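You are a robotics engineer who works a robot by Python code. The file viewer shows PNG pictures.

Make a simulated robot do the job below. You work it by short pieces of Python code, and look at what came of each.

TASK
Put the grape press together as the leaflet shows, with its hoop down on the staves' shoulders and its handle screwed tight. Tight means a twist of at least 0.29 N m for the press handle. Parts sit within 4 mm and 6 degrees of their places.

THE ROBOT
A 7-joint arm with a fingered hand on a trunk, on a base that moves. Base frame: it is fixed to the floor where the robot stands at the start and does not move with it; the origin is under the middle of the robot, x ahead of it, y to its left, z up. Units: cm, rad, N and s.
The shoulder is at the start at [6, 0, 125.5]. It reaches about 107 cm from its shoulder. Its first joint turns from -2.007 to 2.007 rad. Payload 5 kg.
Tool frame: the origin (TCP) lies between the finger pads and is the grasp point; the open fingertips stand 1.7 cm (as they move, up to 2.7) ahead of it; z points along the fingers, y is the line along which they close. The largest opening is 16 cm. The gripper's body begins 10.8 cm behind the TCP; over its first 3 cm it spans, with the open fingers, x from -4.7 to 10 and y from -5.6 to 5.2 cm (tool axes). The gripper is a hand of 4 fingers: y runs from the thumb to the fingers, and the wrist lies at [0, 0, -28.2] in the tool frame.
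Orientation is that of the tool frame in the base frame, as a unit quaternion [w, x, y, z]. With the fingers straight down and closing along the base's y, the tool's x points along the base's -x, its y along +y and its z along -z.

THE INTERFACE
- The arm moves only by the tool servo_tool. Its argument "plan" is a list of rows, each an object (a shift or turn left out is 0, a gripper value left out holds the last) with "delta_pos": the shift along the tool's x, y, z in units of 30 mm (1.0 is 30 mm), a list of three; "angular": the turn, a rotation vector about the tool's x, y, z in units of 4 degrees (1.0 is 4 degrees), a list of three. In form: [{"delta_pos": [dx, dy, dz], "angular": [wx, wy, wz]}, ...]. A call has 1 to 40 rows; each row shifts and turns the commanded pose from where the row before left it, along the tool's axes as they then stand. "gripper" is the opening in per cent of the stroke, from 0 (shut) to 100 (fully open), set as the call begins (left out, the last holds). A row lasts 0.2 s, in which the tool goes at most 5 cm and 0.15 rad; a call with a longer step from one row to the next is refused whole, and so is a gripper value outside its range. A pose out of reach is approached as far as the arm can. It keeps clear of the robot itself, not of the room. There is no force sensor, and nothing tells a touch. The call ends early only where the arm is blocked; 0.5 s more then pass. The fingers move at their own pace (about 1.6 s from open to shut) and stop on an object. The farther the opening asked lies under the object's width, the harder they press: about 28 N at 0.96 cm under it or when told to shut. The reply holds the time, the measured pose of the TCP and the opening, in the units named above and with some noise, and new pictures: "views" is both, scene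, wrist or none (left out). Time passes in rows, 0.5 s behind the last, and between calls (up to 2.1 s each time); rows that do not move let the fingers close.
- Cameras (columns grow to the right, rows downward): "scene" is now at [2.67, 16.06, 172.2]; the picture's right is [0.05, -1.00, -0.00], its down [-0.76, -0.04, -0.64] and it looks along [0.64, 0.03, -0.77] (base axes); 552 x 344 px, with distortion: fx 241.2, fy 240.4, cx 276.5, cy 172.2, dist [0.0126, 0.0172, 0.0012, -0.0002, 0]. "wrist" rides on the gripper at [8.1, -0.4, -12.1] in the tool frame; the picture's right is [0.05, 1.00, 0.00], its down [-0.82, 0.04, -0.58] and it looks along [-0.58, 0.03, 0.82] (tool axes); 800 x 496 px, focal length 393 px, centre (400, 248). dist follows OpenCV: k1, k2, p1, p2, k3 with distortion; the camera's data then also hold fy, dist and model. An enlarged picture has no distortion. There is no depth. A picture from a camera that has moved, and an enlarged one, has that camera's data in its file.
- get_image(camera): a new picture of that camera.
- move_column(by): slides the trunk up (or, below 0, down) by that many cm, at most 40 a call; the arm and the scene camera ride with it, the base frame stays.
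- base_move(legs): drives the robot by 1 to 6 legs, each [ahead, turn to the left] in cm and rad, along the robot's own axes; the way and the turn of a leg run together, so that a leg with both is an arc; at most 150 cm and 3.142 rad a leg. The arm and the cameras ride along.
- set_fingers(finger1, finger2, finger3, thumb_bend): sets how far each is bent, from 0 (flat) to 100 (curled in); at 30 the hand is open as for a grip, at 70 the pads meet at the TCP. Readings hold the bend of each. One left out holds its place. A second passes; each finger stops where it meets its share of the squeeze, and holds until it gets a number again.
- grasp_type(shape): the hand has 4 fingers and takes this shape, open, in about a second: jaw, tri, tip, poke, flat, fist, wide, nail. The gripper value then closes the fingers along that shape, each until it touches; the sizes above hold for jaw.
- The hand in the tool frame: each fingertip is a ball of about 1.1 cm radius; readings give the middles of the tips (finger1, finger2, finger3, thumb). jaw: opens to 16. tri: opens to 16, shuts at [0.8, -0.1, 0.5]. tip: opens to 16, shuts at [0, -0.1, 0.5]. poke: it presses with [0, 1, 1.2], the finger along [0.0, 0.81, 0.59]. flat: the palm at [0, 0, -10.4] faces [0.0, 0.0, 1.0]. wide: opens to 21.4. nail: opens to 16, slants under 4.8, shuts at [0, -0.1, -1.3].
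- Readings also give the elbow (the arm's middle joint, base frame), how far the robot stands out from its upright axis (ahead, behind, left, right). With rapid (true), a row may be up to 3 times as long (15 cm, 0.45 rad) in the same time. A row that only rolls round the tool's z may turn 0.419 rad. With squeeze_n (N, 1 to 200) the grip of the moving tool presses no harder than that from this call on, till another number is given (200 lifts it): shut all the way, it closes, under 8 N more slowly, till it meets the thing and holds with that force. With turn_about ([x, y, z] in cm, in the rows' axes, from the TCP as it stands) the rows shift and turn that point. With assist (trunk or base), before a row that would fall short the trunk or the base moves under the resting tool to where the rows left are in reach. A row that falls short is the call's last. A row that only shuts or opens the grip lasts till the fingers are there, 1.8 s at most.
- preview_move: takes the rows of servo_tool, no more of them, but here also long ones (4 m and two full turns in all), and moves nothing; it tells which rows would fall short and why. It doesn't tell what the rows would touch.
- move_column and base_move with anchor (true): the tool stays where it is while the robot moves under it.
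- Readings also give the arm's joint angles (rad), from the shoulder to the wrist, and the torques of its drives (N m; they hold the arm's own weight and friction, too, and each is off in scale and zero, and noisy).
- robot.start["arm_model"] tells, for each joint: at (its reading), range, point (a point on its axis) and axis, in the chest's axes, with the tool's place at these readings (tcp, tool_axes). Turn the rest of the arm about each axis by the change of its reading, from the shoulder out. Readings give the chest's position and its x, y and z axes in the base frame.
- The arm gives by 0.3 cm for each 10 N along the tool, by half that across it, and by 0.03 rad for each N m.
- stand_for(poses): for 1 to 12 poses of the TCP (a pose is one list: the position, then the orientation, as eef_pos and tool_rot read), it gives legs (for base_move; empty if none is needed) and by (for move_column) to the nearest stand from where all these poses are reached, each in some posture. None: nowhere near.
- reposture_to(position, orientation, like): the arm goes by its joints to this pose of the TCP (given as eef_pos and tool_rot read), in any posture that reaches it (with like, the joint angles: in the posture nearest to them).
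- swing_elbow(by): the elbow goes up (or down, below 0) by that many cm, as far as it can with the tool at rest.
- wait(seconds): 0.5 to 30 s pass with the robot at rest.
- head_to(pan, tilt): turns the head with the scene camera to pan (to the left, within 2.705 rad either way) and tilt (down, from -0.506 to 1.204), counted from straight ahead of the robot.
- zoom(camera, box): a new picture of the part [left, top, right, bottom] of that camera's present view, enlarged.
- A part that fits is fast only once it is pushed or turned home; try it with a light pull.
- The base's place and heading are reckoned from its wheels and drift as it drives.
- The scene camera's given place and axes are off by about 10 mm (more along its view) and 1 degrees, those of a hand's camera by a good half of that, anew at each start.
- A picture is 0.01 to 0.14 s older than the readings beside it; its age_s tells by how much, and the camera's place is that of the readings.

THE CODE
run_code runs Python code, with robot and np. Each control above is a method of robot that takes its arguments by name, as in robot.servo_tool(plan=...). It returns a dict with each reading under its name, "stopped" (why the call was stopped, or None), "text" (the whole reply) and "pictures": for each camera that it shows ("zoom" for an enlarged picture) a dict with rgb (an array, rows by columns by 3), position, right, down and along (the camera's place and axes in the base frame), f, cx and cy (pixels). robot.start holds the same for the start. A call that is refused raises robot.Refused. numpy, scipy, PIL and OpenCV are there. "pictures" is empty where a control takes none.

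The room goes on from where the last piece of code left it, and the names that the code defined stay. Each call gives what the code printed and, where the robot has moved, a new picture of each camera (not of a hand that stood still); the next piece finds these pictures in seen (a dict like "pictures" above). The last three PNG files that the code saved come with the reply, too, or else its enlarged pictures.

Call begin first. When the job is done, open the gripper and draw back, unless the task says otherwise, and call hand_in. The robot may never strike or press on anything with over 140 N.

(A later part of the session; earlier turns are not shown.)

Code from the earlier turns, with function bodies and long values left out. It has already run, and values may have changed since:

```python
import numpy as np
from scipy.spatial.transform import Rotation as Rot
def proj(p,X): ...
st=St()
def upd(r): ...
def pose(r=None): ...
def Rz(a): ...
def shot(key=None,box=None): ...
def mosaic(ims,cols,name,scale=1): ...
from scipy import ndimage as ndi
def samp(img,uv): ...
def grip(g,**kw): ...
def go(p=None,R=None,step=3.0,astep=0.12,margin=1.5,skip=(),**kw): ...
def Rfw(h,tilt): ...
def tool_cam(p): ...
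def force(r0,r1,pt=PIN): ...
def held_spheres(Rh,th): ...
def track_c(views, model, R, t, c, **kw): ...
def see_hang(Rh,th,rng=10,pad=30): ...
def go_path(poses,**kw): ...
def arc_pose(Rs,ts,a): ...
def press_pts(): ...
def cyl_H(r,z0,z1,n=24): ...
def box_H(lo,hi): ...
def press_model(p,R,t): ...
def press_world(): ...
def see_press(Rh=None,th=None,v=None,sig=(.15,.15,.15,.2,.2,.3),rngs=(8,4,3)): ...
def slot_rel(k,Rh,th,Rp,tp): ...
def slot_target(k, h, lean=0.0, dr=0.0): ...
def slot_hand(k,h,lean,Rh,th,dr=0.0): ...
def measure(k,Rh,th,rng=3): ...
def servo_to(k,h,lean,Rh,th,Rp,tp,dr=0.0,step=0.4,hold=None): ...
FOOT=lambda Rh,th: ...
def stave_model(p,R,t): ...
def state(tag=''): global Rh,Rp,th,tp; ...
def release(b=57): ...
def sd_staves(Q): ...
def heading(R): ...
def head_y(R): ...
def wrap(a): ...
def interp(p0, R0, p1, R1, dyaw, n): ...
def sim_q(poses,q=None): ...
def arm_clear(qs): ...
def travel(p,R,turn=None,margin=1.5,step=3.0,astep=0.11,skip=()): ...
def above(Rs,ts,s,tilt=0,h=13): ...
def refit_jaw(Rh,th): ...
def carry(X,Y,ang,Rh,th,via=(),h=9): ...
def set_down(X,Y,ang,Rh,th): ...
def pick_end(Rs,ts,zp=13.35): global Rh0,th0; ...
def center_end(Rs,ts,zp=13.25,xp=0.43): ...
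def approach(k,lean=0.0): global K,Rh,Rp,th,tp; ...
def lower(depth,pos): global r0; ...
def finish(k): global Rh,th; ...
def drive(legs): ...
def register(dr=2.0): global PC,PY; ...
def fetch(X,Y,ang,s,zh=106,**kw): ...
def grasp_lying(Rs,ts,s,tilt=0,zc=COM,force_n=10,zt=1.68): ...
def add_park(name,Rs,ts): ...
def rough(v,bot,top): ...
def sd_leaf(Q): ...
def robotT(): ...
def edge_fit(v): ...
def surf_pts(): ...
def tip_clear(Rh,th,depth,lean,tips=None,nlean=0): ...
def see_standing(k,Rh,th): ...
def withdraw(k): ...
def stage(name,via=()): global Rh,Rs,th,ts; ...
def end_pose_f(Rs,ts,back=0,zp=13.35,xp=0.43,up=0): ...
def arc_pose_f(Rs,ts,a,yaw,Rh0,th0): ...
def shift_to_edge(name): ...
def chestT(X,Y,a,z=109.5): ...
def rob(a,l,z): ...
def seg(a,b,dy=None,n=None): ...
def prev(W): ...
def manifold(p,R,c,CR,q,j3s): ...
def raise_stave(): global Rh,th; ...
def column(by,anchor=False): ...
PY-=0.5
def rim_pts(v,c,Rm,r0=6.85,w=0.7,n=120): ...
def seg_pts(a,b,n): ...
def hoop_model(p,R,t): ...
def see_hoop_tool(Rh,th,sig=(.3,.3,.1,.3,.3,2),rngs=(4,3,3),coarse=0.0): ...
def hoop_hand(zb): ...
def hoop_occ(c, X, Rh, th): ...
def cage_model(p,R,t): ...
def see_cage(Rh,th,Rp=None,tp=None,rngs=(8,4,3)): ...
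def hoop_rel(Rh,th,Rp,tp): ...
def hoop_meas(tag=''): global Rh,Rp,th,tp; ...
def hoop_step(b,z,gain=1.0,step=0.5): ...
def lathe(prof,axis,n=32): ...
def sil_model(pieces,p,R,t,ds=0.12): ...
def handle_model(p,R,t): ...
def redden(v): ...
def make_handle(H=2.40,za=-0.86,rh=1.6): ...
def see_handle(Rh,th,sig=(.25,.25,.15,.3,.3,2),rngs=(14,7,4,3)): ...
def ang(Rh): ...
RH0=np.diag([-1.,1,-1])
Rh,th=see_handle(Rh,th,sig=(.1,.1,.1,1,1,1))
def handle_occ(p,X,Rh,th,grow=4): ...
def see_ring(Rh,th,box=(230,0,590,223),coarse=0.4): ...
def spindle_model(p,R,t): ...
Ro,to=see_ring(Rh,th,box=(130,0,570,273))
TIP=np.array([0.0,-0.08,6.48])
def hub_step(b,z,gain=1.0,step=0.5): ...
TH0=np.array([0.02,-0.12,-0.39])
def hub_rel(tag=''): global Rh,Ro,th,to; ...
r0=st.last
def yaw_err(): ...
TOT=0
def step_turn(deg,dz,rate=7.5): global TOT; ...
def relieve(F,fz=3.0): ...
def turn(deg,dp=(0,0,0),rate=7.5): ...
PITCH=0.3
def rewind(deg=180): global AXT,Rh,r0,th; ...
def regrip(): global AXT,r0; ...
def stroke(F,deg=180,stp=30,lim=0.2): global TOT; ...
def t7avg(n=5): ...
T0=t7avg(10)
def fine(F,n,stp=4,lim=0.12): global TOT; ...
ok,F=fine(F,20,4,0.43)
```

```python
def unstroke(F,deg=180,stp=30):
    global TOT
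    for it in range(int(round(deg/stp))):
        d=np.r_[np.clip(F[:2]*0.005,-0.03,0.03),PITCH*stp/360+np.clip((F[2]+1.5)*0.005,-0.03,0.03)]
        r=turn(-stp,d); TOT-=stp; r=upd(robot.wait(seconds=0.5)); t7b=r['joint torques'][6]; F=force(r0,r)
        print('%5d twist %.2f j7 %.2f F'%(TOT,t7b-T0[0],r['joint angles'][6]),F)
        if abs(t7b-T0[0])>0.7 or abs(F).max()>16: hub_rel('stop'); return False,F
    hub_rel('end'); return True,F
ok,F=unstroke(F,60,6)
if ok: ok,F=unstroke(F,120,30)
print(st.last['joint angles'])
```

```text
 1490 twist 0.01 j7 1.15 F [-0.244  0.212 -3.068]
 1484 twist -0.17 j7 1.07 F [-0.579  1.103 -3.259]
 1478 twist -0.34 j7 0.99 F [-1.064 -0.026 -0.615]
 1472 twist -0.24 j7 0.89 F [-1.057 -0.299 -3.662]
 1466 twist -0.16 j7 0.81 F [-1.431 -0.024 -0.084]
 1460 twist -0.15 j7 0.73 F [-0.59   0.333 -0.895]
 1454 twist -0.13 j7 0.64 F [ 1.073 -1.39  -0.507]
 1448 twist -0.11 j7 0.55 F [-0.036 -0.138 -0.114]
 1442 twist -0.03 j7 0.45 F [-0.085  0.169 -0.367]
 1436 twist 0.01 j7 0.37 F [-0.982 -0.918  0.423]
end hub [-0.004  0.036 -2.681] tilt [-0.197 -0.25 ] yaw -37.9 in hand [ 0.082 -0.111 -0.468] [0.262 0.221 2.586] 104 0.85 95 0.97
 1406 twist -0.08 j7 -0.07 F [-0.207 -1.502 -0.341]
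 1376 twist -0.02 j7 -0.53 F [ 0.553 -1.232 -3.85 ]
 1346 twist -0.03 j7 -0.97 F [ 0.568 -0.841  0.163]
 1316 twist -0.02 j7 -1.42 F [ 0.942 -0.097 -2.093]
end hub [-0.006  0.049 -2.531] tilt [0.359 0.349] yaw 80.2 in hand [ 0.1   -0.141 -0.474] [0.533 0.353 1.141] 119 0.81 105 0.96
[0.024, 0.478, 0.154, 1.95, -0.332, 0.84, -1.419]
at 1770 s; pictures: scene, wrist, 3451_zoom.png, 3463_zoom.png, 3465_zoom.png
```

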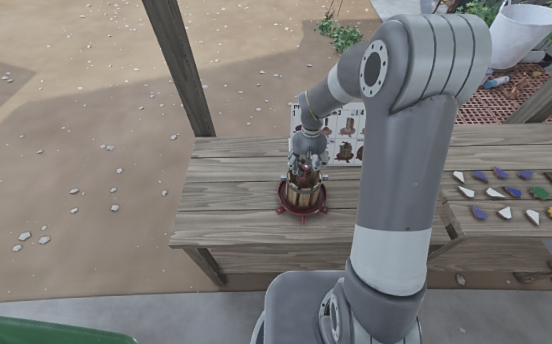

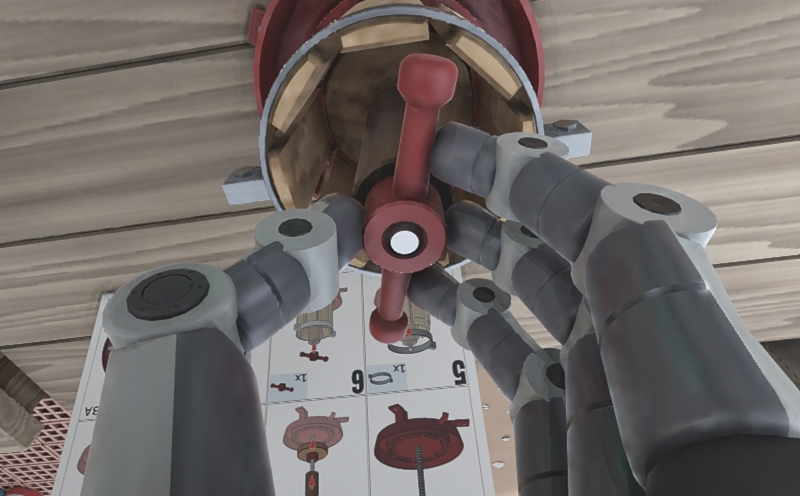

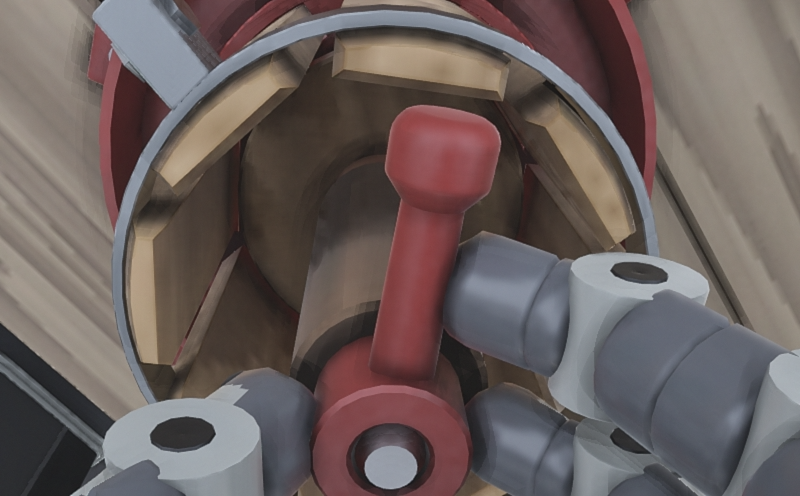

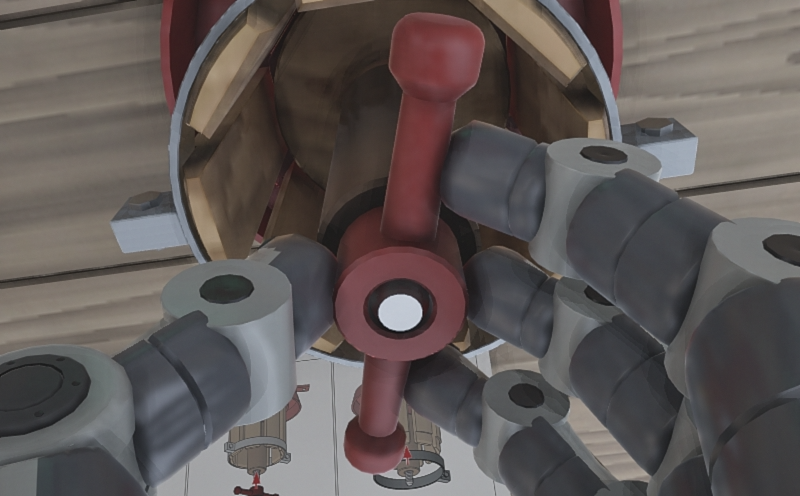

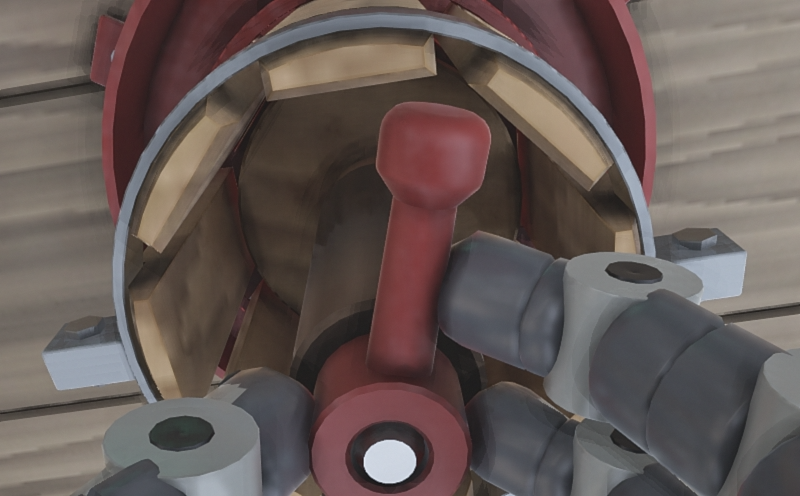

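```python
def coarse_yaw(th):
    q=redden(tool_cam(shot()[0])); M=ndi.gaussian_filter(q['rgb'][...,0].astype(float),1.5); best=(-1,0)
    X=np.array([[s*x_,y_,-0.86] for s in (1,-1) for x_ in np.arange(2,5.8,0.3) for y_ in (-0.45,0,0.45)])
    for a in np.arange(-12,12.1,0.5):
        sc=np.nanmean(np.minimum(samp(M,proj(q,X@(RH0@Rz(a)).T+th)),120)); best=max(best,(sc,a))
    return best[1]
def hub_rel(tag='',quiet=False):
    global Rh,th,Ro,to
    upd(robot.wait(seconds=0.5))
    Rh,th=see_handle(RH0@Rz(coarse_yaw(TH0)),TH0.copy(),sig=(.15,.15,.15,1,0.6,3),rngs=(12,6,4,3))
    f1=st.fitq
    Ro,to=see_ring(Rh,th,box=(200,0,620,260))
    b=Ro.T@(th+Rh@[0,0,-2.4]-to)-TIP; ax=Ro.T@Rh[:,2]; yaw=np.degrees(np.arctan2((Ro.T@Rh)[1,0],(Ro.T@Rh)[0,0]))
    print(tag,'hub',b,'yaw %.1f'%yaw,'in hand',th,ang(Rh),f1[0],f1[2],st.fitq[0],st.fitq[2]); assert f1[0]>170
    return b,ax,yaw
hub_rel('now')
for s_ in range(4):
    b=rewind(-180); b,F=regrip(); ok,F=unstroke(F,180,45)
    if not ok: break
mosaic([st.ims[0],st.him],2,'fit.png')
```

```text
now hub [-0.021  0.052 -2.667] yaw 74.6 in hand [ 0.126 -0.124 -0.371] [ 0.277 -0.331 -4.873] 203 0.76 103 0.89
open hub [ 0.025  0.057 -2.603] yaw -105.1 in hand [ 0.009 -0.078 -0.407] [ 0.397 -0.197 -4.491] 264 0.74 101 0.9
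open hub [ 0.016  0.073 -2.557] yaw -105.3 in hand [-0.027 -0.136 -0.45 ] [-0.063  0.008 -0.957] 266 0.76 100 0.93
   t7 free 0.22 j7 1.31 [-0.602, 0.555, -0.613, 1.95, 0.204, 0.904, 1.307]
grip hub [ 0.019  0.036 -2.636] yaw -105.2 in hand [-0.034 -0.146 -0.434] [ 0.074 -0.292 -0.891] 213 0.82 107 0.95
   F [ 2.027 -2.036 -0.988] [[3.02, 1.26, 0.62], [-0.02, 2.26, 0.64], [-3.03, 1.21, 0.67], [0.05, -2.71, 0.43]] t7 0.22
 1271 twist -0.02 j7 0.65 F [-1.574 -0.058 -4.45 ]
 1226 twist -0.02 j7 -0.01 F [-0.143 -1.835 -3.46 ]
 1181 twist -0.03 j7 -0.70 F [-1.494 -0.592 -3.761]
 1136 twist 0.01 j7 -1.38 F [ 0.162 -2.48  -4.443]
end hub [-0.007  0.035 -2.5  ] yaw 73.9 in hand [-0.048 -0.193 -0.408] [-0.07  -0.346 -2.043] 201 0.82 105 0.95
open hub [-0.015  0.048 -2.448] yaw -105.9 in hand [ 0.094 -0.129 -0.542] [-0.118  0.045 -1.622] 265 0.8 97 0.96
open hub [-0.004  0.06  -2.428] yaw -105.9 in hand [ 0.022 -0.142 -0.402] [ 0.017  0.113 -1.116] 264 0.79 99 0.93
   t7 free 0.18 j7 1.30 [-0.623, 0.557, -0.637, 1.953, 0.22, 0.909, 1.299]
grip hub [ 0.02   0.042 -2.47 ] yaw -106.1 in hand [ 0.036 -0.1   -0.427] [ 0.279 -0.351 -1.242] 208 0.8 109 0.94
   F [-0.517  0.741 -1.345] [[2.96, 1.34, 0.54], [-0.03, 2.27, 0.64], [-3.0, 1.33, 0.59], [0.03, -2.62, 0.37]] t7 0.13
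 1091 twist -0.06 j7 0.65 F [-0.448 -0.723 -3.239]
 1046 twist -0.07 j7 -0.02 F [-1.942  0.055 -2.927]
 1001 twist -0.06 j7 -0.70 F [-3.006 -1.66  -3.58 ]
  956 twist -0.01 j7 -1.38 F [-0.983 -0.693 -4.878]
end hub [-0.029  0.032 -2.315] yaw 73.8 in hand [ 0.029 -0.097 -0.422] [ 0.283 -0.167 -1.587] 210 0.75 108 0.94
open hub [-0.019  0.047 -2.284] yaw -106.1 in hand [ 0.14  -0.117 -0.424] [ 0.006  0.24  -1.183] 264 0.79 107 0.94
open hub [-0.016  0.066 -2.258] yaw -106.0 in hand [ 0.044 -0.076 -0.46 ] [ 0.078  0.365 -1.149] 263 0.78 105 0.95
   t7 free 0.19 j7 1.31 [-0.607, 0.55, -0.62, 1.951, 0.206, 0.913, 1.309]
grip hub [ 0.014  0.048 -2.322] yaw -106.2 in hand [ 0.067 -0.102 -0.44 ] [ 0.293 -0.389 -1.317] 207 0.84 111 0.94
   F [-0.13  -0.285 -1.135] [[2.99, 1.38, 0.59], [0.0, 2.25, 0.56], [-2.98, 1.24, 0.55], [0.01, -2.64, 0.29]] t7 0.19
  911 twist -0.07 j7 0.66 F [-1.7    1.278 -2.197]
  866 twist -0.05 j7 -0.01 F [-1.656  0.871 -3.247]
  821 twist -0.04 j7 -0.67 F [-1.464 -2.54  -3.103]
  776 twist -0.02 j7 -1.36 F [-1.642 -3.13  -1.496]
end hub [-0.024  0.039 -2.203] yaw 73.4 in hand [ 0.083 -0.127 -0.419] [ 0.436 -0.478 -1.544] 208 0.8 106 0.92
open hub [ 0.019  0.051 -2.156] yaw -106.6 in hand [ 0.057 -0.051 -0.427] [ 0.484 -0.306 -1.457] 259 0.8 108 0.95
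open hub [-0.01   0.073 -2.1  ] yaw -106.4 in hand [ 0.015 -0.143 -0.494] [-0.458  0.281 -0.747] 262 0.81 106 0.94
open hub [-0.003  0.078 -2.094] yaw -106.4 in hand [ 0.011 -0.13  -0.401] [-0.097  0.277 -0.745] 265 0.81 107 0.94
   t7 free 0.23 j7 1.34 [-0.604, 0.543, -0.611, 1.95, 0.188, 0.913, 1.337]
grip hub [ 0.017  0.066 -2.136] yaw -106.6 in hand [ 0.022 -0.14  -0.403] [ 0.1   -0.179 -0.89 ] 209 0.77 111 0.94
   F [ 0.415 -1.009 -2.175] [[2.97, 1.31, 0.57], [0.02, 2.26, 0.65], [-3.0, 1.21, 0.59], [0.02, -2.73, 0.35]] t7 0.16
  731 twist -0.03 j7 0.68 F [ 0.143 -0.46  -1.032]
  686 twist 0.01 j7 0.02 F [-0.133 -1.256 -4.535]
  641 twist -0.05 j7 -0.67 F [-1.063 -3.606 -5.319]
  596 twist -0.05 j7 -1.36 F [-0.495 -5.644 -4.755]
end hub [-0.024  0.018 -2.006] yaw 73.5 in hand [ 0.027 -0.189 -0.404] [ 0.098  0.009 -1.14 ] 204 0.74 109 0.89
at 1879 s; pictures: scene, wrist, fit.png
```

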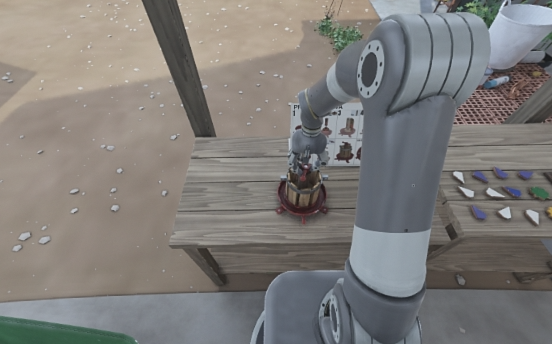

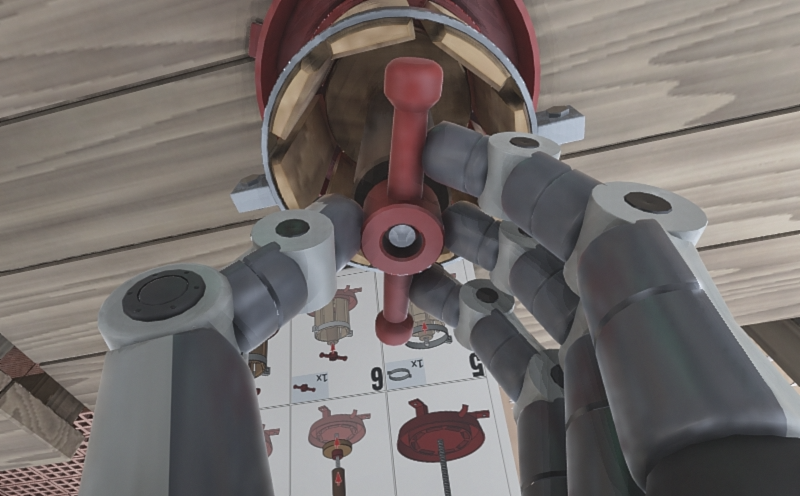

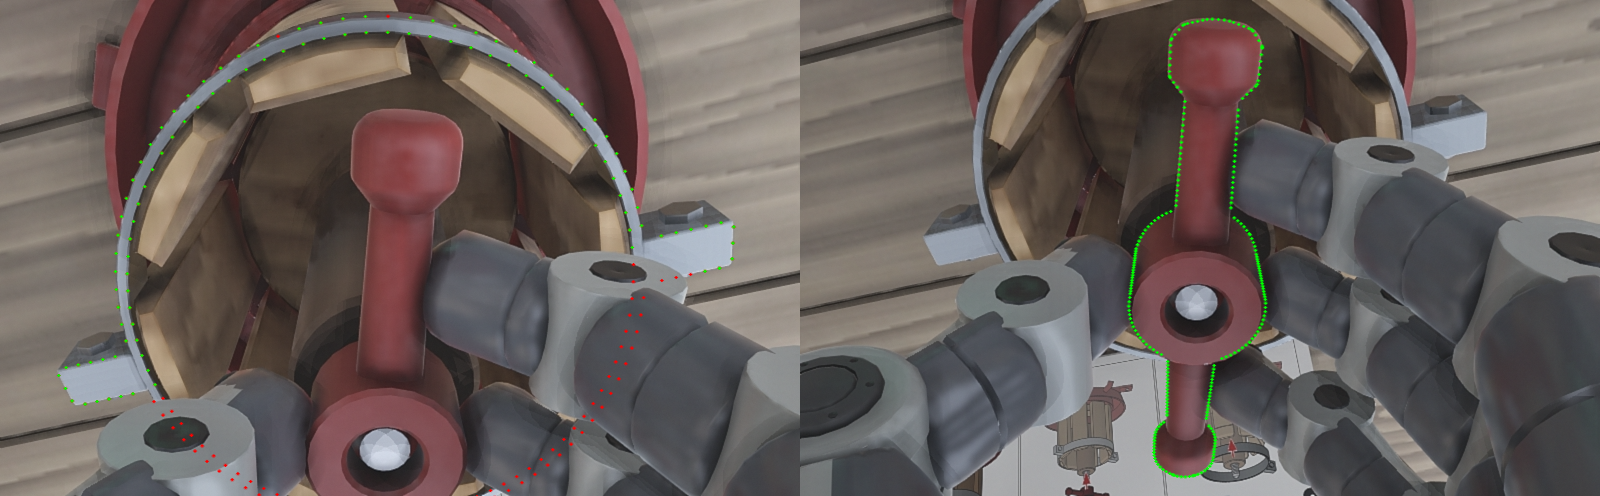

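```python
for s_ in range(3):
    b=rewind(-180); b,F=regrip(); ok,F=unstroke(F,180,45)
    assert ok
b=rewind(-180); b,F=regrip(); ok,F=unstroke(F,156,26); assert ok
rr=upd(robot.wait(seconds=0.5))
for it in range(4):
    go(st.p+[0,0,0.12],quiet=True,margin=-9); b,ax,yaw=hub_rel('lift'); F=force(r0,st.last); print('     F',F)
    if F[2]<-9: break
mosaic([st.ims[0],st.him],2,'fit.png')
```

```text
open hub [ 0.021  0.046 -2.034] yaw -106.5 in hand [ 0.012 -0.034 -0.375] [ 0.653 -0.372 -0.932] 258 0.85 106 0.95
open hub [-0.019  0.076 -1.96 ] yaw -106.3 in hand [-0.022 -0.125 -0.45 ] [-0.118  0.243 -0.754] 261 0.81 110 0.95
   t7 free 0.23 j7 1.31 [-0.614, 0.546, -0.63, 1.948, 0.204, 0.922, 1.314]
grip hub [ 0.006  0.045 -2.032] yaw -106.0 in hand [-0.019 -0.112 -0.456] [ 0.041 -0.407 -0.452] 202 0.81 111 0.95
   F [-0.088 -0.398 -1.17 ] [[2.94, 1.3, 0.62], [0.05, 2.27, 0.62], [-3.02, 1.31, 0.59], [0.0, -2.58, 0.41]] t7 0.13
  551 twist -0.07 j7 0.66 F [-1.702  0.695 -2.662]
  506 twist -0.11 j7 0.00 F [-1.718  0.655 -3.991]
  461 twist -0.07 j7 -0.68 F [-1.928 -2.385 -4.704]
  416 twist -0.05 j7 -1.36 F [-1.941 -2.498 -4.044]
end hub [-0.015  0.027 -1.869] yaw 73.8 in hand [-0.015 -0.119 -0.468] [ 0.221 -0.361 -0.625] 214 0.77 109 0.94
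open hub [-0.024  0.03  -1.891] yaw -106.2 in hand [ 0.034 -0.147 -0.474] [-0.234 -0.536 -0.798] 256 0.88 109 0.94
open hub [-0.028  0.069 -1.798] yaw -106.0 in hand [ 0.03  -0.142 -0.465] [-0.253  0.211 -0.62 ] 257 0.83 112 0.96
   t7 free 0.16 j7 1.33 [-0.599, 0.538, -0.611, 1.951, 0.19, 0.916, 1.326]
grip hub [ 0.006  0.049 -1.86 ] yaw -106.3 in hand [ 0.044 -0.107 -0.502] [ 0.196 -0.335 -0.85 ] 216 0.78 113 0.95
   F [-0.269  0.255 -2.92 ] [[2.97, 1.44, 0.57], [-0.07, 2.31, 0.57], [-3.01, 1.33, 0.54], [-0.04, -2.63, 0.42]] t7 0.19
  371 twist -0.03 j7 0.68 F [-2.069  0.736 -3.03 ]
  326 twist -0.09 j7 0.01 F [-1.957  0.642 -2.858]
  281 twist -0.07 j7 -0.68 F [-1.692 -3.339 -4.359]
  236 twist -0.03 j7 -1.37 F [-1.112 -4.399 -1.989]
end hub [-0.018  0.028 -1.736] yaw 73.4 in hand [ 0.065 -0.116 -0.468] [ 0.093 -0.409 -1.61 ] 209 0.81 111 0.95
open hub [-0.017  0.032 -1.689] yaw -106.5 in hand [ 0.132 -0.053 -0.437] [-0.027 -0.08  -1.166] 259 0.78 115 0.93
open hub [-0.018  0.067 -1.65 ] yaw -106.4 in hand [ 0.024 -0.119 -0.497] [-0.009  0.107 -1.128] 262 0.81 113 0.95
open hub [-0.016  0.072 -1.651] yaw -106.4 in hand [ 0.024 -0.104 -0.398] [ 0.011  0.095 -0.645] 260 0.83 115 0.95
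   t7 free 0.21 j7 1.34 [-0.597, 0.529, -0.604, 1.951, 0.18, 0.915, 1.342]
grip hub [ 0.006  0.071 -1.669] yaw -106.6 in hand [ 0.041 -0.122 -0.435] [-0.043 -0.114 -0.775] 210 0.78 113 0.95
   F [ 0.75  -1.324 -2.029] [[3.02, 1.28, 0.59], [0.03, 2.33, 0.62], [-3.02, 1.3, 0.61], [-0.06, -2.61, 0.31]] t7 0.13
  191 twist -0.04 j7 0.69 F [-0.252  0.009 -2.336]
  146 twist -0.02 j7 0.02 F [-0.146 -1.305 -4.2  ]
  101 twist -0.10 j7 -0.67 F [-0.948 -3.014 -2.2  ]
   56 twist -0.04 j7 -1.37 F [-1.208 -3.733 -5.453]
end hub [-0.018  0.02  -1.555] yaw 73.8 in hand [ 0.044 -0.157 -0.395] [ 0.103  0.013 -0.643] 204 0.77 111 0.9
open hub [-0.013  0.048 -1.526] yaw -106.0 in hand [ 0.15  -0.145 -0.384] [-0.131  0.226 -0.29 ] 260 0.8 118 0.94
t: 1971.0
eef_pos: [56.96, 24.52, 102.42]
tool_rot: [-0.001, 0.964, 0.265, -0.001]
width: 6.73
shape: jaw
bend: [53.0, 53.0, 53.0, 53.0]
fingertips: [[3.06, 4.44, 0.6], [0.03, 4.38, 0.59], [-3.03, 4.38, 0.59], [0.1, -4.53, 0.39]]
joint angles: [-0.6, 0.529, -0.611, 1.95, 0.18, 0.923, 1.328]
joint torques: [1.17, -19.31, -3.93, -10.05, -0.09, 0.08, 0.12]
elbow: [32.1, 7.5, 155.78]
joints allow a turn about the tool's z of: [3.142, -5.236]
trunk travel left (down, up): [-84.9, 14.1]
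robot x, y, heading: [21.32, -18.35, 0.791]
stands out: [66.3, 30.2, 34.5, 34.5]
chest position: [21.44, -18.25, 124.03]
chest axes: [[0.7048, 0.7094, -0.0001], [-0.7094, 0.7048, -0.0001], [0.0, 0.0002, 1.0]]
head pan, tilt: [0.0, 0.949]
Traceback (most recent call last):
  File "code154", line 9, in rewind
    go(st.p+st.R@d*0.8,Rz(a)@st.R,quiet=True,margin=-9); Rh=Rh@Rz(-a); b,ax,yaw=hub_rel('open')
    ~~^^^^^^^^^^^^^^^^^^^^^^^^^^^^^^^^^^^^^^^^^^^^^^^^^
  File "code27", line 50, in go
    return _go2(p,R,step,astep,**kw)
  File "code21", line 14, in go
    return _go(p,R,step,astep,**kw)
  File "code16", line 19, in go
    print(r['text']); st.p,st.R=mp,mR; raise RuntimeError('fell short')
                                       ^^^^^^^^^^^^^^^^^^^^^^^^^^^^^^^^
RuntimeError: fell short
at 1971 s; pictures: scene, wrist, 3806_zoom.png, 3817_zoom.png, 3819_zoom.png
```

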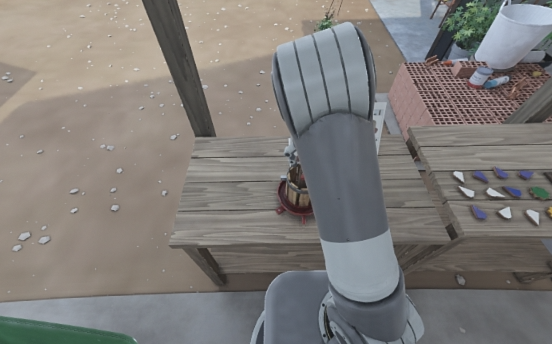

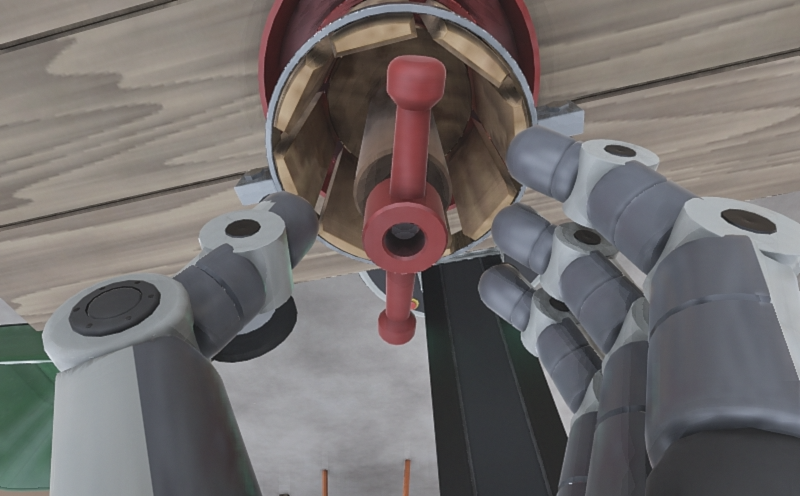

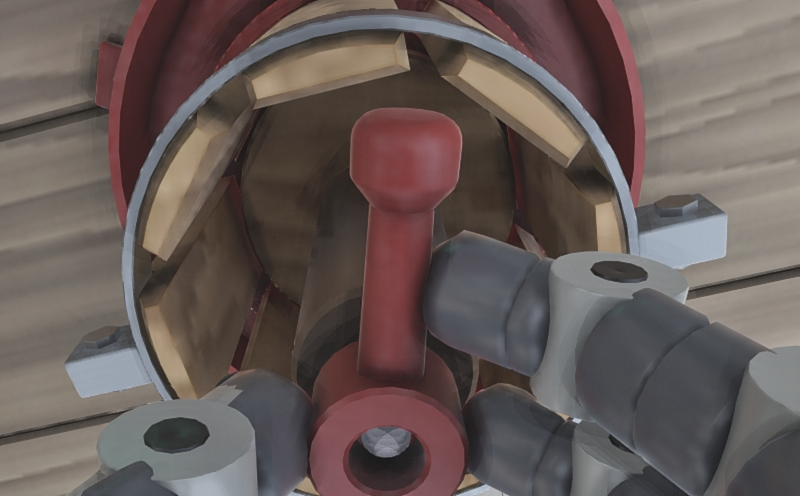

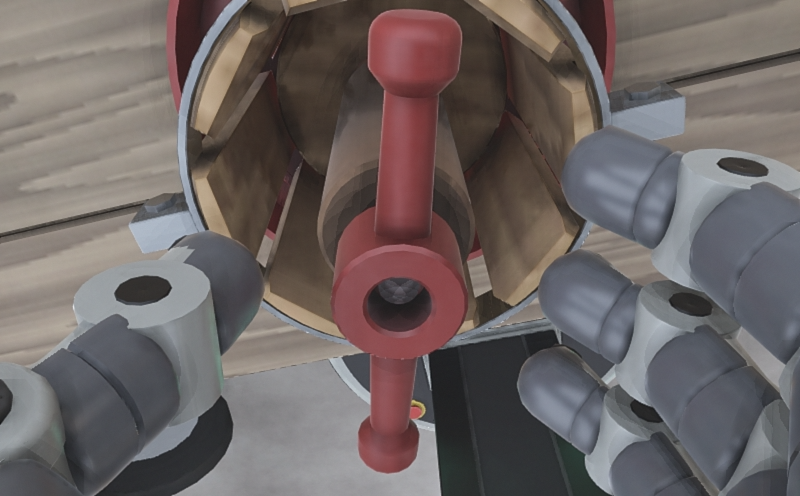

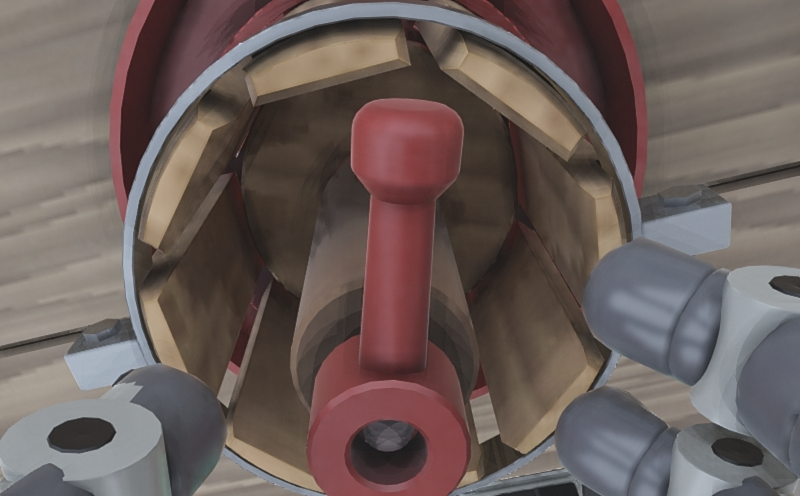

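```python
def rebase(n=4):
    P=[pose(upd(robot.wait(seconds=0.5))) for i in range(n)]
    p=np.mean([a for a,b in P],0); R=Rot.from_matrix([b for a,b in P]).mean().as_matrix()
    Rv=Rfw(head_y(R),0); print('rebase',p-st.p,'tilt',np.degrees(Rot.from_matrix(R@Rv.T).as_rotvec()),'yaw',wrap(head_y(R)-head_y(st.R))); st.p,st.R=p,Rv
rebase()
def centre():
    global r0
    b,ax,yaw=hub_rel('open')
    for it in range(3):
        d=th-np.array([0.0,-0.12,-0.42]); a=ang(Rh)[2]+1.0
        if abs(d).max()<0.06 and abs(a)<0.8: break
        go(st.p+st.R@d*0.7,Rz(a*0.8)@st.R,quiet=True,margin=-9); b,ax,yaw=hub_rel('open')
    r0=st.last; return b
def rewind(deg=180):
    grip(100); upd(robot.wait(seconds=0.8)); assert st.last['width']>15
    turn(-deg,rate=8); upd(robot.wait(seconds=0.5)); grip(42); rebase(3)
    return centre()
b=centre(); b,F=regrip(); ok,F=unstroke(F,156,26); assert ok
for it in range(4):
    go(st.p+[0,0,0.12],quiet=True,margin=-9); b,ax,yaw=hub_rel('lift'); F=force(r0,st.last); print('     F',F)
    if F[2]<-9: break
mosaic([st.ims[0],st.him],2,'fit.png')
```

```text
rebase [ 0.    -0.01   0.008] tilt [0.08  0.141 0.   ] yaw 0.0
open hub [-0.021  0.049 -1.529] yaw -106.0 in hand [ 0.06  -0.109 -0.389] [ 0.106  0.065 -0.803] 260 0.81 119 0.94
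open hub [-0.021  0.07  -1.514] yaw -106.0 in hand [ 0.043 -0.195 -0.414] [-0.196  0.072 -0.796] 256 0.8 117 0.94
open hub [-0.008  0.052 -1.549] yaw -106.1 in hand [-0.044 -0.152 -0.393] [ 0.163 -0.355 -1.417] 252 0.88 113 0.95
grip hub [ 0.006  0.048 -1.553] yaw -106.2 in hand [-0.045 -0.13  -0.456] [ 0.155 -0.258 -1.388] 215 0.76 113 0.95
   F [ 0.661 -0.778 -1.366] [[3.0, 1.4, 0.52], [-0.12, 2.33, 0.56], [-3.03, 1.19, 0.67], [0.01, -2.71, 0.48]] t7 0.18
   30 twist -0.05 j7 0.96 F [-0.417 -0.924 -1.842]
    4 twist -0.04 j7 0.56 F [ 1.69   1.018 -2.05 ]
  -22 twist -0.02 j7 0.18 F [ 0.365 -0.894 -2.295]
  -48 twist 0.03 j7 -0.21 F [ 0.043 -1.454 -2.884]
  -74 twist 0.01 j7 -0.61 F [-1.645 -1.051 -2.919]
 -100 twist -0.01 j7 -1.00 F [ 0.197 -2.395 -3.34 ]
end hub [-0.031  0.076 -1.49 ] yaw 50.3 in hand [-0.053 -0.153 -0.443] [ 0.265 -0.262 -0.958] 205 0.77 104 0.9
lift hub [-0.039  0.066 -1.323] yaw 50.3 in hand [-0.049 -0.151 -0.455] [ 0.168 -0.214 -0.948] 205 0.78 104 0.95
     F [ 0.494 -2.263 -2.996]
lift hub [-0.03   0.093 -1.228] yaw 50.2 in hand [-0.061 -0.152 -0.449] [ 0.211 -0.255 -0.955] 207 0.81 104 0.92
     F [ 0.953 -1.515 -3.198]
lift hub [ 0.001  0.095 -1.127] yaw 50.3 in hand [-0.061 -0.148 -0.443] [ 0.057 -0.257 -0.925] 206 0.76 102 0.94
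     F [ 0.662 -1.779 -4.024]
lift hub [-0.01   0.089 -0.989] yaw 50.3 in hand [-0.056 -0.153 -0.444] [ 0.212 -0.275 -0.925] 205 0.78 103 0.91
     F [ 0.403 -1.844 -3.371]
at 1995 s; pictures: scene, wrist, fit.png
```

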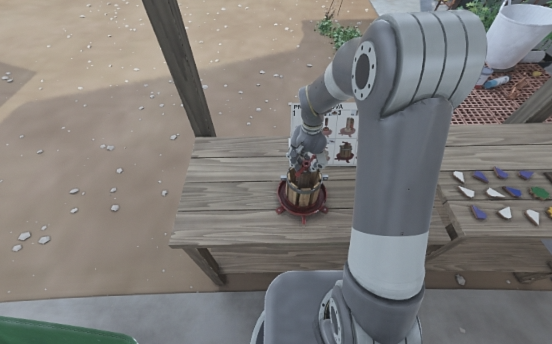

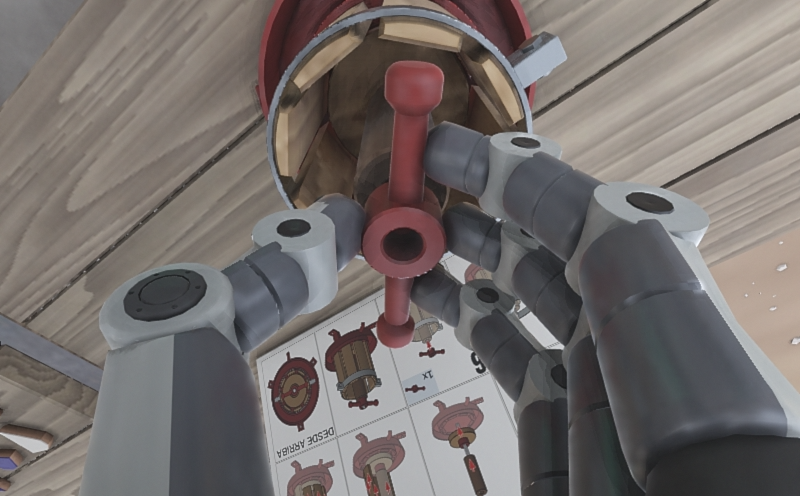

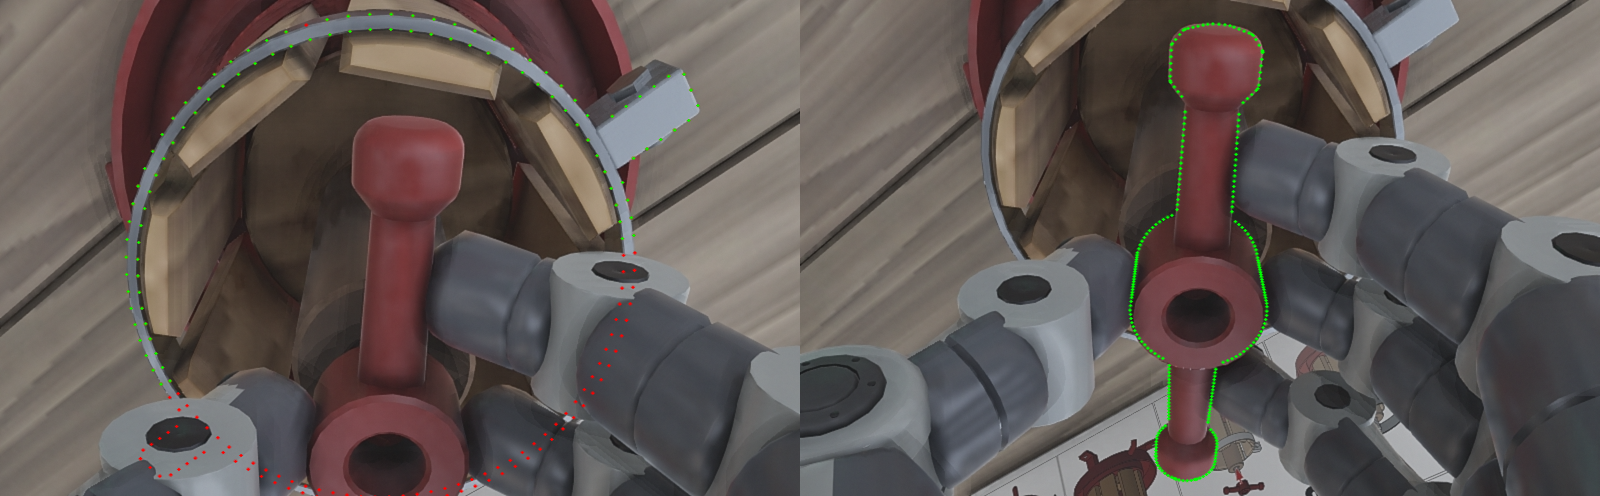

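```python
go(st.p+Rz(PY-90)@[0,-0.04,-0.15],quiet=True,margin=-9); r0=upd(robot.wait(seconds=0.5))
for it in range(8):
    go(st.p+[0,0,-0.13],quiet=True,margin=-9); b,ax,yaw=hub_rel('down'); F=force(r0,st.last); print('     F',F)
    if F[2]>3.5: break
TOT=0; YAW0=yaw; AXT=np.r_[th[:2],0]
for it in range(6):
    d=np.r_[np.clip(F[:2]*0.005,-0.03,0.03),-PITCH/12+np.clip((F[2]-3)*0.005,-0.02,0.02)]
    r=turn(30,d); TOT+=30; b,ax,yaw=hub_rel('%4d'%TOT); F=force(r0,st.last); print('     F',F,'twist %.2f'%(st.last['joint torques'][6]-T0[0]))
    if abs(st.last['joint torques'][6]-T0[0])>0.25 or abs(F).max()>14: break
mosaic([st.ims[0],st.him],2,'fit.png')
```

```text
down hub [ 0.02   0.046 -1.249] yaw 50.3 in hand [-0.059 -0.147 -0.451] [-0.005 -0.257 -0.914] 205 0.8 103 0.92
     F [0.098 0.081 0.46 ]
down hub [ 0.006  0.042 -1.333] yaw 50.2 in hand [-0.05  -0.151 -0.472] [ 0.071 -0.323 -1.064] 209 0.73 104 0.89
     F [0.024 0.112 0.17 ]
down hub [-0.033  0.022 -1.478] yaw 50.2 in hand [-0.045 -0.142 -0.481] [-0.023 -0.141 -1.045] 207 0.75 102 0.92
     F [-2.104  1.25  -0.697]
down hub [-0.033  0.02  -1.479] yaw 50.2 in hand [-0.04  -0.143 -0.5  ] [ 0.112 -0.152 -1.029] 208 0.76 102 0.9
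     F [-2.437  1.482  3.071]
down hub [-0.024  0.026 -1.505] yaw 50.2 in hand [-0.045 -0.144 -0.489] [ 0.009 -0.301 -1.028] 209 0.8 102 0.95
     F [-2.724  0.968  5.848]
  30 hub [-0.029  0.032 -1.497] yaw 20.9 in hand [-0.044 -0.149 -0.473] [ 0.216 -0.441 -0.559] 209 0.76 90 0.91
     F [-1.835  1.719  4.845] twist 0.04
  60 hub [-0.022  0.043 -1.555] yaw -9.2 in hand [-0.041 -0.159 -0.496] [ 0.128 -0.369 -0.484] 217 0.81 90 0.97
     F [-2.079  2.115  4.63 ] twist -0.02
  90 hub [-0.027  0.058 -1.551] yaw -39.2 in hand [-0.038 -0.154 -0.525] [-0.19  -0.244 -0.464] 218 0.77 98 0.97
     F [-1.396  3.803  4.194] twist 0.06
 120 hub [-0.012  0.052 -1.602] yaw -69.3 in hand [-0.042 -0.156 -0.501] [-0.13  -0.416 -0.388] 215 0.76 102 0.96
     F [1.454 2.994 2.528] twist 0.01
 150 hub [ 0.     0.045 -1.649] yaw -99.2 in hand [-0.047 -0.158 -0.498] [ 0.003 -0.478 -0.193] 212 0.81 107 0.95
     F [2.716 2.53  3.589] twist 0.00
 180 hub [ 0.012  0.048 -1.688] yaw -129.2 in hand [-0.04  -0.172 -0.495] [ 0.29  -0.301 -0.059] 209 0.79 102 0.91
     F [2.553 2.439 2.901] twist 0.03
at 2011 s; pictures: scene, wrist, fit.png
```

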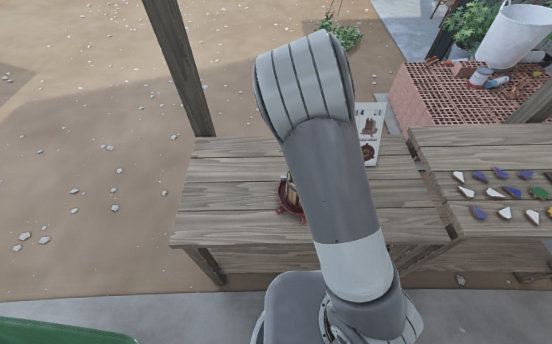

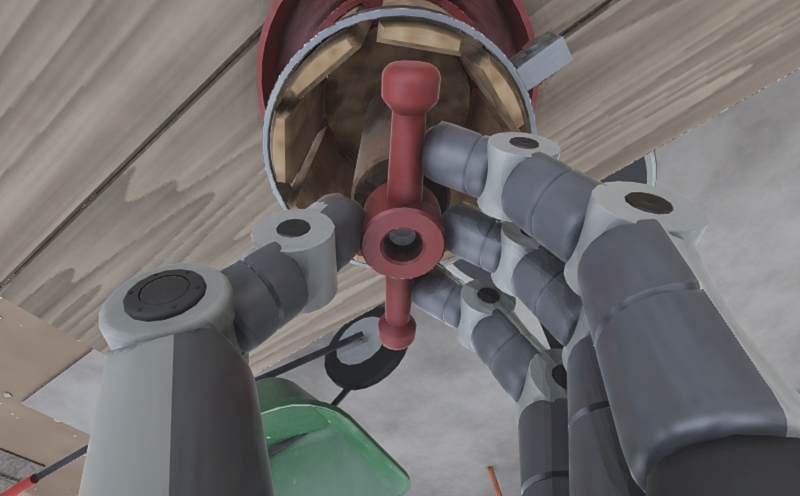

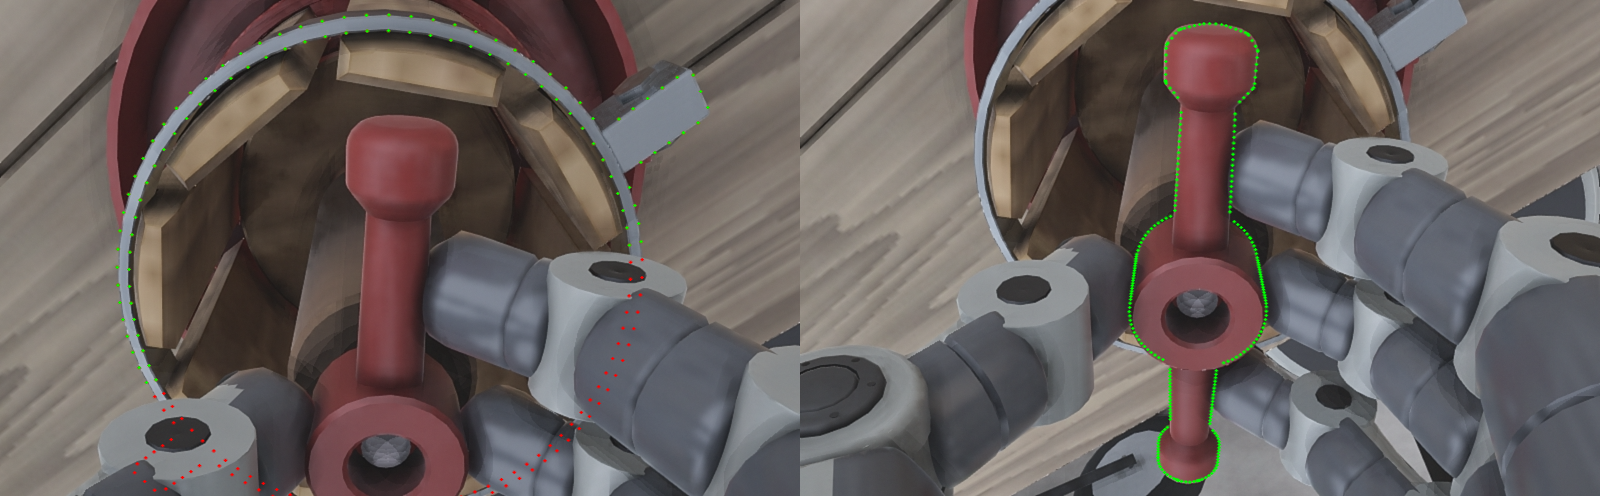

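```python
for s_ in range(6):
    b=rewind(); b,F=regrip(); ok=stroke(F,180,30,0.13)
    if not ok: break
mosaic([st.ims[0],st.him],2,'fit.png')
```

```text
rebase [0.13  0.034 0.092] tilt [ 0.122 -0.107 -0.   ] yaw 0.5049452183724554
open hub [ 0.01   0.045 -1.773] yaw 50.8 in hand [-0.059 -0.239 -0.545] [-0.246 -0.703 -0.513] 256 0.82 104 0.93
open hub [-0.002  0.035 -1.719] yaw 50.9 in hand [ 0.013 -0.17  -0.481] [-0.123 -0.576 -0.498] 258 0.83 107 0.95
open hub [-0.009  0.019 -1.707] yaw 50.9 in hand [-0.058 -0.13  -0.425] [ 0.056 -0.297 -0.984] 261 0.85 107 0.94
grip hub [-0.02   0.016 -1.662] yaw 51.1 in hand [-0.06  -0.132 -0.479] [ 0.021 -0.241 -0.885] 210 0.79 102 0.92
   F [-0.379  0.231 -1.399] [[3.05, 1.32, 0.66], [-0.02, 2.3, 0.64], [-3.02, 1.2, 0.68], [0.03, -2.75, 0.41]] t7 0.18
  210 t7 0.21 0.24 j7 -0.54 yerr -0.26 F [-1.859  2.353  0.263] f1 1.32 f3 1.20
  240 t7 0.25 0.15 j7 -0.09 yerr -0.57 F [-1.753  2.412 -1.961] f1 1.32 f3 1.19
  270 t7 0.19 0.25 j7 0.34 yerr -0.01 F [-0.485  0.452 -0.378] f1 1.32 f3 1.19
  300 t7 0.23 0.15 j7 0.79 yerr 0.04 F [-0.265  0.908 -3.385] f1 1.32 f3 1.19
  330 t7 0.26 0.27 j7 1.23 yerr -0.08 F [ 1.88   2.396 -3.915] f1 1.32 f3 1.19
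  360 t7 0.25 0.28 j7 1.66 yerr -0.10 F [ 2.18   2.771 -2.492] f1 1.32 f3 1.19
end hub [ 0.     0.051 -1.773] yaw -128.5 in hand [-0.06  -0.141 -0.511] [-0.061 -0.149 -0.725] 215 0.78 102 0.97
rebase [ 0.107  0.166 -0.071] tilt [ 0.131 -0.221 -0.   ] yaw -0.21194242294973265
open hub [-0.008  0.032 -1.885] yaw 52.0 in hand [ 0.003 -0.203 -0.437] [-0.035 -0.408 -0.665] 258 0.85 103 0.92
open hub [ 0.     0.019 -1.878] yaw 52.0 in hand [ 0.006 -0.201 -0.445] [-0.398 -0.356 -0.674] 259 0.84 103 0.93
open hub [-0.022  0.025 -1.849] yaw 51.4 in hand [ 0.036 -0.122 -0.425] [ 0.2   -0.285 -1.147] 261 0.79 109 0.92
grip hub [-0.031  0.033 -1.798] yaw 51.6 in hand [ 0.034 -0.134 -0.492] [ 0.152 -0.359 -1.129] 211 0.82 102 0.88
   F [-0.31   0.268 -1.673] [[3.01, 1.22, 0.54], [-0.08, 2.28, 0.62], [-3.0, 1.25, 0.58], [-0.01, -2.71, 0.46]] t7 0.15
  390 t7 0.21 0.18 j7 -0.56 yerr -0.11 F [ 1.753  2.719 -2.762] f1 1.22 f3 1.30
  420 t7 0.23 0.24 j7 -0.12 yerr -0.11 F [ 0.428  3.575 -0.277] f1 1.22 f3 1.30
  450 t7 0.26 0.22 j7 0.33 yerr 0.08 F [ 0.332  3.898 -2.953] f1 1.22 f3 1.30
  480 t7 0.24 0.21 j7 0.79 yerr -0.02 F [ 1.469  3.27  -0.293] f1 1.22 f3 1.30
  510 t7 0.28 0.25 j7 1.22 yerr 0.12 F [ 2.017  3.613 -3.596] f1 1.22 f3 1.17
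  540 t7 0.25 0.20 j7 1.65 yerr 0.27 F [ 2.227  0.548 -3.968] f1 1.22 f3 1.17
end hub [ 0.012  0.07  -1.936] yaw -127.7 in hand [ 0.067 -0.139 -0.545] [ 0.093 -0.226 -0.548] 214 0.77 102 0.92
rebase [ 0.031 -0.012 -0.057] tilt [-0.105 -0.123  0.   ] yaw 0.27094070892761124
open hub [ 0.003  0.024 -1.991] yaw 52.5 in hand [ 0.079 -0.221 -0.424] [-0.259 -0.391 -0.449] 259 0.84 106 0.91
open hub [ 0.     0.029 -2.013] yaw 52.4 in hand [-0.043 -0.147 -0.448] [ 0.055 -0.325 -0.924] 260 0.87 95 0.92
grip hub [-0.03   0.025 -1.97 ] yaw 52.4 in hand [-0.046 -0.186 -0.512] [ 0.242 -0.371 -0.886] 208 0.81 101 0.92
   F [-0.592 -0.155 -3.344] [[3.04, 1.38, 0.54], [0.01, 2.33, 0.66], [-2.99, 1.19, 0.59], [0.07, -2.67, 0.24]] t7 0.14
  570 t7 0.22 0.15 j7 -0.56 yerr 0.10 F [-0.647  0.1   -3.416] f1 1.25 f3 1.19
  600 t7 0.31 0.22 j7 -0.11 yerr -0.21 F [ 1.402  2.793 -1.477] f1 1.25 f3 1.19
  630 t7 0.26 0.24 j7 0.33 yerr -0.14 F [ 1.605  3.101 -1.28 ] f1 1.25 f3 1.19
  660 t7 0.22 0.26 j7 0.77 yerr -0.16 F [ 0.861  3.493 -1.302] f1 1.25 f3 1.19
  690 t7 0.23 0.21 j7 1.22 yerr -0.13 F [ 1.453  3.272 -0.046] f1 1.25 f3 1.19
  720 t7 0.27 0.24 j7 1.65 yerr -0.10 F [ 2.549  3.437 -2.342] f1 1.25 f3 1.19
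end hub [ 0.018  0.074 -2.085] yaw -127.0 in hand [-0.01  -0.2   -0.615] [ 0.033 -0.095 -0.033] 199 0.83 101 0.9
rebase [-0.24  -0.005  0.007] tilt [-0.114 -0.009 -0.   ] yaw 0.015734203362057997
open hub [-0.018  0.006 -2.113] yaw 53.3 in hand [-0.05  -0.191 -0.527] [ 0.148 -0.322 -0.052] 258 0.82 101 0.91
open hub [-0.009  0.006 -2.112] yaw 53.3 in hand [ 0.013 -0.119 -0.433] [ 0.034 -0.262 -0.518] 260 0.84 104 0.95
grip hub [-0.035  0.018 -2.077] yaw 53.4 in hand [ 0.009 -0.145 -0.491] [ 0.248 -0.234 -0.488] 214 0.76 101 0.89
   F [-0.55   1.357 -1.122] [[2.98, 1.29, 0.59], [0.03, 2.32, 0.52], [-2.98, 1.26, 0.64], [-0.03, -2.71, 0.38]] t7 0.11
  750 t7 0.28 0.19 j7 -0.58 yerr -0.09 F [-0.068  3.022 -1.121] f1 1.18 f3 1.26
  780 t7 0.28 0.20 j7 -0.11 yerr -0.11 F [ 0.016  3.135 -0.586] f1 1.34 f3 1.26
  810 t7 0.22 0.25 j7 0.34 yerr 0.07 F [-0.465  4.028 -1.444] f1 1.15 f3 1.26
  840 t7 0.27 0.27 j7 0.76 yerr -0.11 F [ 1.833  2.684 -0.747] f1 1.15 f3 1.26
  870 t7 0.25 0.24 j7 1.20 yerr -0.28 F [ 1.71   3.555 -1.219] f1 1.15 f3 1.26
  900 t7 0.21 0.20 j7 1.64 yerr -0.06 F [ 2.01   0.758 -1.989] f1 1.15 f3 1.26
end hub [ 0.033  0.065 -2.208] yaw -125.6 in hand [ 0.032 -0.165 -0.529] [ 0.168 -0.092  0.347] 210 0.78 102 0.94
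rebase [ 0.128 -0.046 -0.099] tilt [ 0.  0. -0.] yaw -0.17804172286039943
open hub [-0.007  0.004 -2.283] yaw 54.6 in hand [ 0.046 -0.212 -0.531] [-0.168 -0.433  0.546] 258 0.83 104 0.9
open hub [-0.005  0.011 -2.265] yaw 54.6 in hand [-0.005 -0.13  -0.446] [ 0.119 -0.436 -0.842] 260 0.83 100 0.89
grip hub [-0.015  0.024 -2.254] yaw 54.6 in hand [-0.004 -0.114 -0.516] [ 0.053 -0.434 -0.825] 209 0.81 99 0.85
   F [-0.402 -0.564 -1.267] [[3.04, 1.29, 0.56], [-0.01, 2.25, 0.57], [-2.94, 1.29, 0.61], [0.0, -2.7, 0.46]] t7 0.21
  930 t7 0.13 0.16 j7 -0.59 yerr 0.48 F [-1.741  1.235 -2.919] f1 1.29 f3 1.29
  960 t7 0.24 0.16 j7 -0.13 yerr 0.21 F [-0.868 -0.284 -2.803] f1 1.29 f3 1.29
  990 t7 0.17 0.18 j7 0.30 yerr 0.06 F [ 2.034  1.789 -3.271] f1 1.29 f3 1.29
 1020 t7 0.26 0.25 j7 0.74 yerr 0.23 F [ 2.094  2.31  -0.139] f1 1.29 f3 1.29
 1050 t7 0.24 0.20 j7 1.19 yerr 0.11 F [ 2.11  -0.733 -2.788] f1 1.29 f3 1.29
 1080 t7 0.23 0.24 j7 1.62 yerr 0.26 F [ 1.534 -0.64  -1.562] f1 1.29 f3 1.29
end hub [-0.003  0.06  -2.399] yaw -125.1 in hand [ 0.001 -0.12  -0.578] [-0.016 -0.247 -0.402] 210 0.79 100 0.91
rebase [-0.006  0.16   0.003] tilt [ 0.023 -0.228  0.   ] yaw 0.3714738091512402
open hub [-0.005  0.013 -2.448] yaw 55.0 in hand [ 0.098 -0.28  -0.465] [-0.137 -0.395 -0.357] 258 0.84 100 0.95
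open hub [ 0.001  0.012 -2.432] yaw 55.1 in hand [ 0.014 -0.235 -0.471] [-0.109 -0.377 -0.854] 256 0.85 101 0.94
open hub [-0.001  0.014 -2.415] yaw 55.1 in hand [-0.011 -0.112 -0.399] [-0.029 -0.283 -0.83 ] 261 0.86 101 0.89
grip hub [-0.024  0.021 -2.393] yaw 55.2 in hand [-0.01  -0.077 -0.46 ] [ 0.154 -0.299 -0.777] 211 0.77 99 0.89
   F [-0.53  -0.453 -0.018] [[2.97, 1.45, 0.65], [0.02, 2.44, 0.54], [-3.02, 1.31, 0.65], [-0.03, -2.58, 0.43]] t7 0.17
 1110 t7 0.24 0.18 j7 -0.60 yerr 0.06 F [-0.235 -0.521 -2.431] f1 1.28 f3 1.31
 1140 t7 0.22 0.20 j7 -0.14 yerr 0.13 F [ 0.008 -0.005  0.275] f1 1.28 f3 1.31
 1170 t7 0.27 0.23 j7 0.31 yerr -0.04 F [ 0.131  3.92  -2.785] f1 1.28 f3 1.31
 1200 t7 0.24 0.24 j7 0.74 yerr -0.20 F [ 1.838  2.838 -2.824] f1 1.28 f3 1.31
 1230 t7 0.27 0.25 j7 1.18 yerr -0.13 F [ 2.038  3.098 -3.361] f1 1.28 f3 1.40
 1260 t7 0.26 0.26 j7 1.61 yerr -0.29 F [ 2.677  1.941 -2.316] f1 1.28 f3 1.40
end hub [ 0.006  0.055 -2.565] yaw -123.9 in hand [ 0.008 -0.093 -0.48 ] [ 0.352 -0.539  0.379] 215 0.8 100 0.9
at 2186 s; pictures: scene, wrist, fit.png
```

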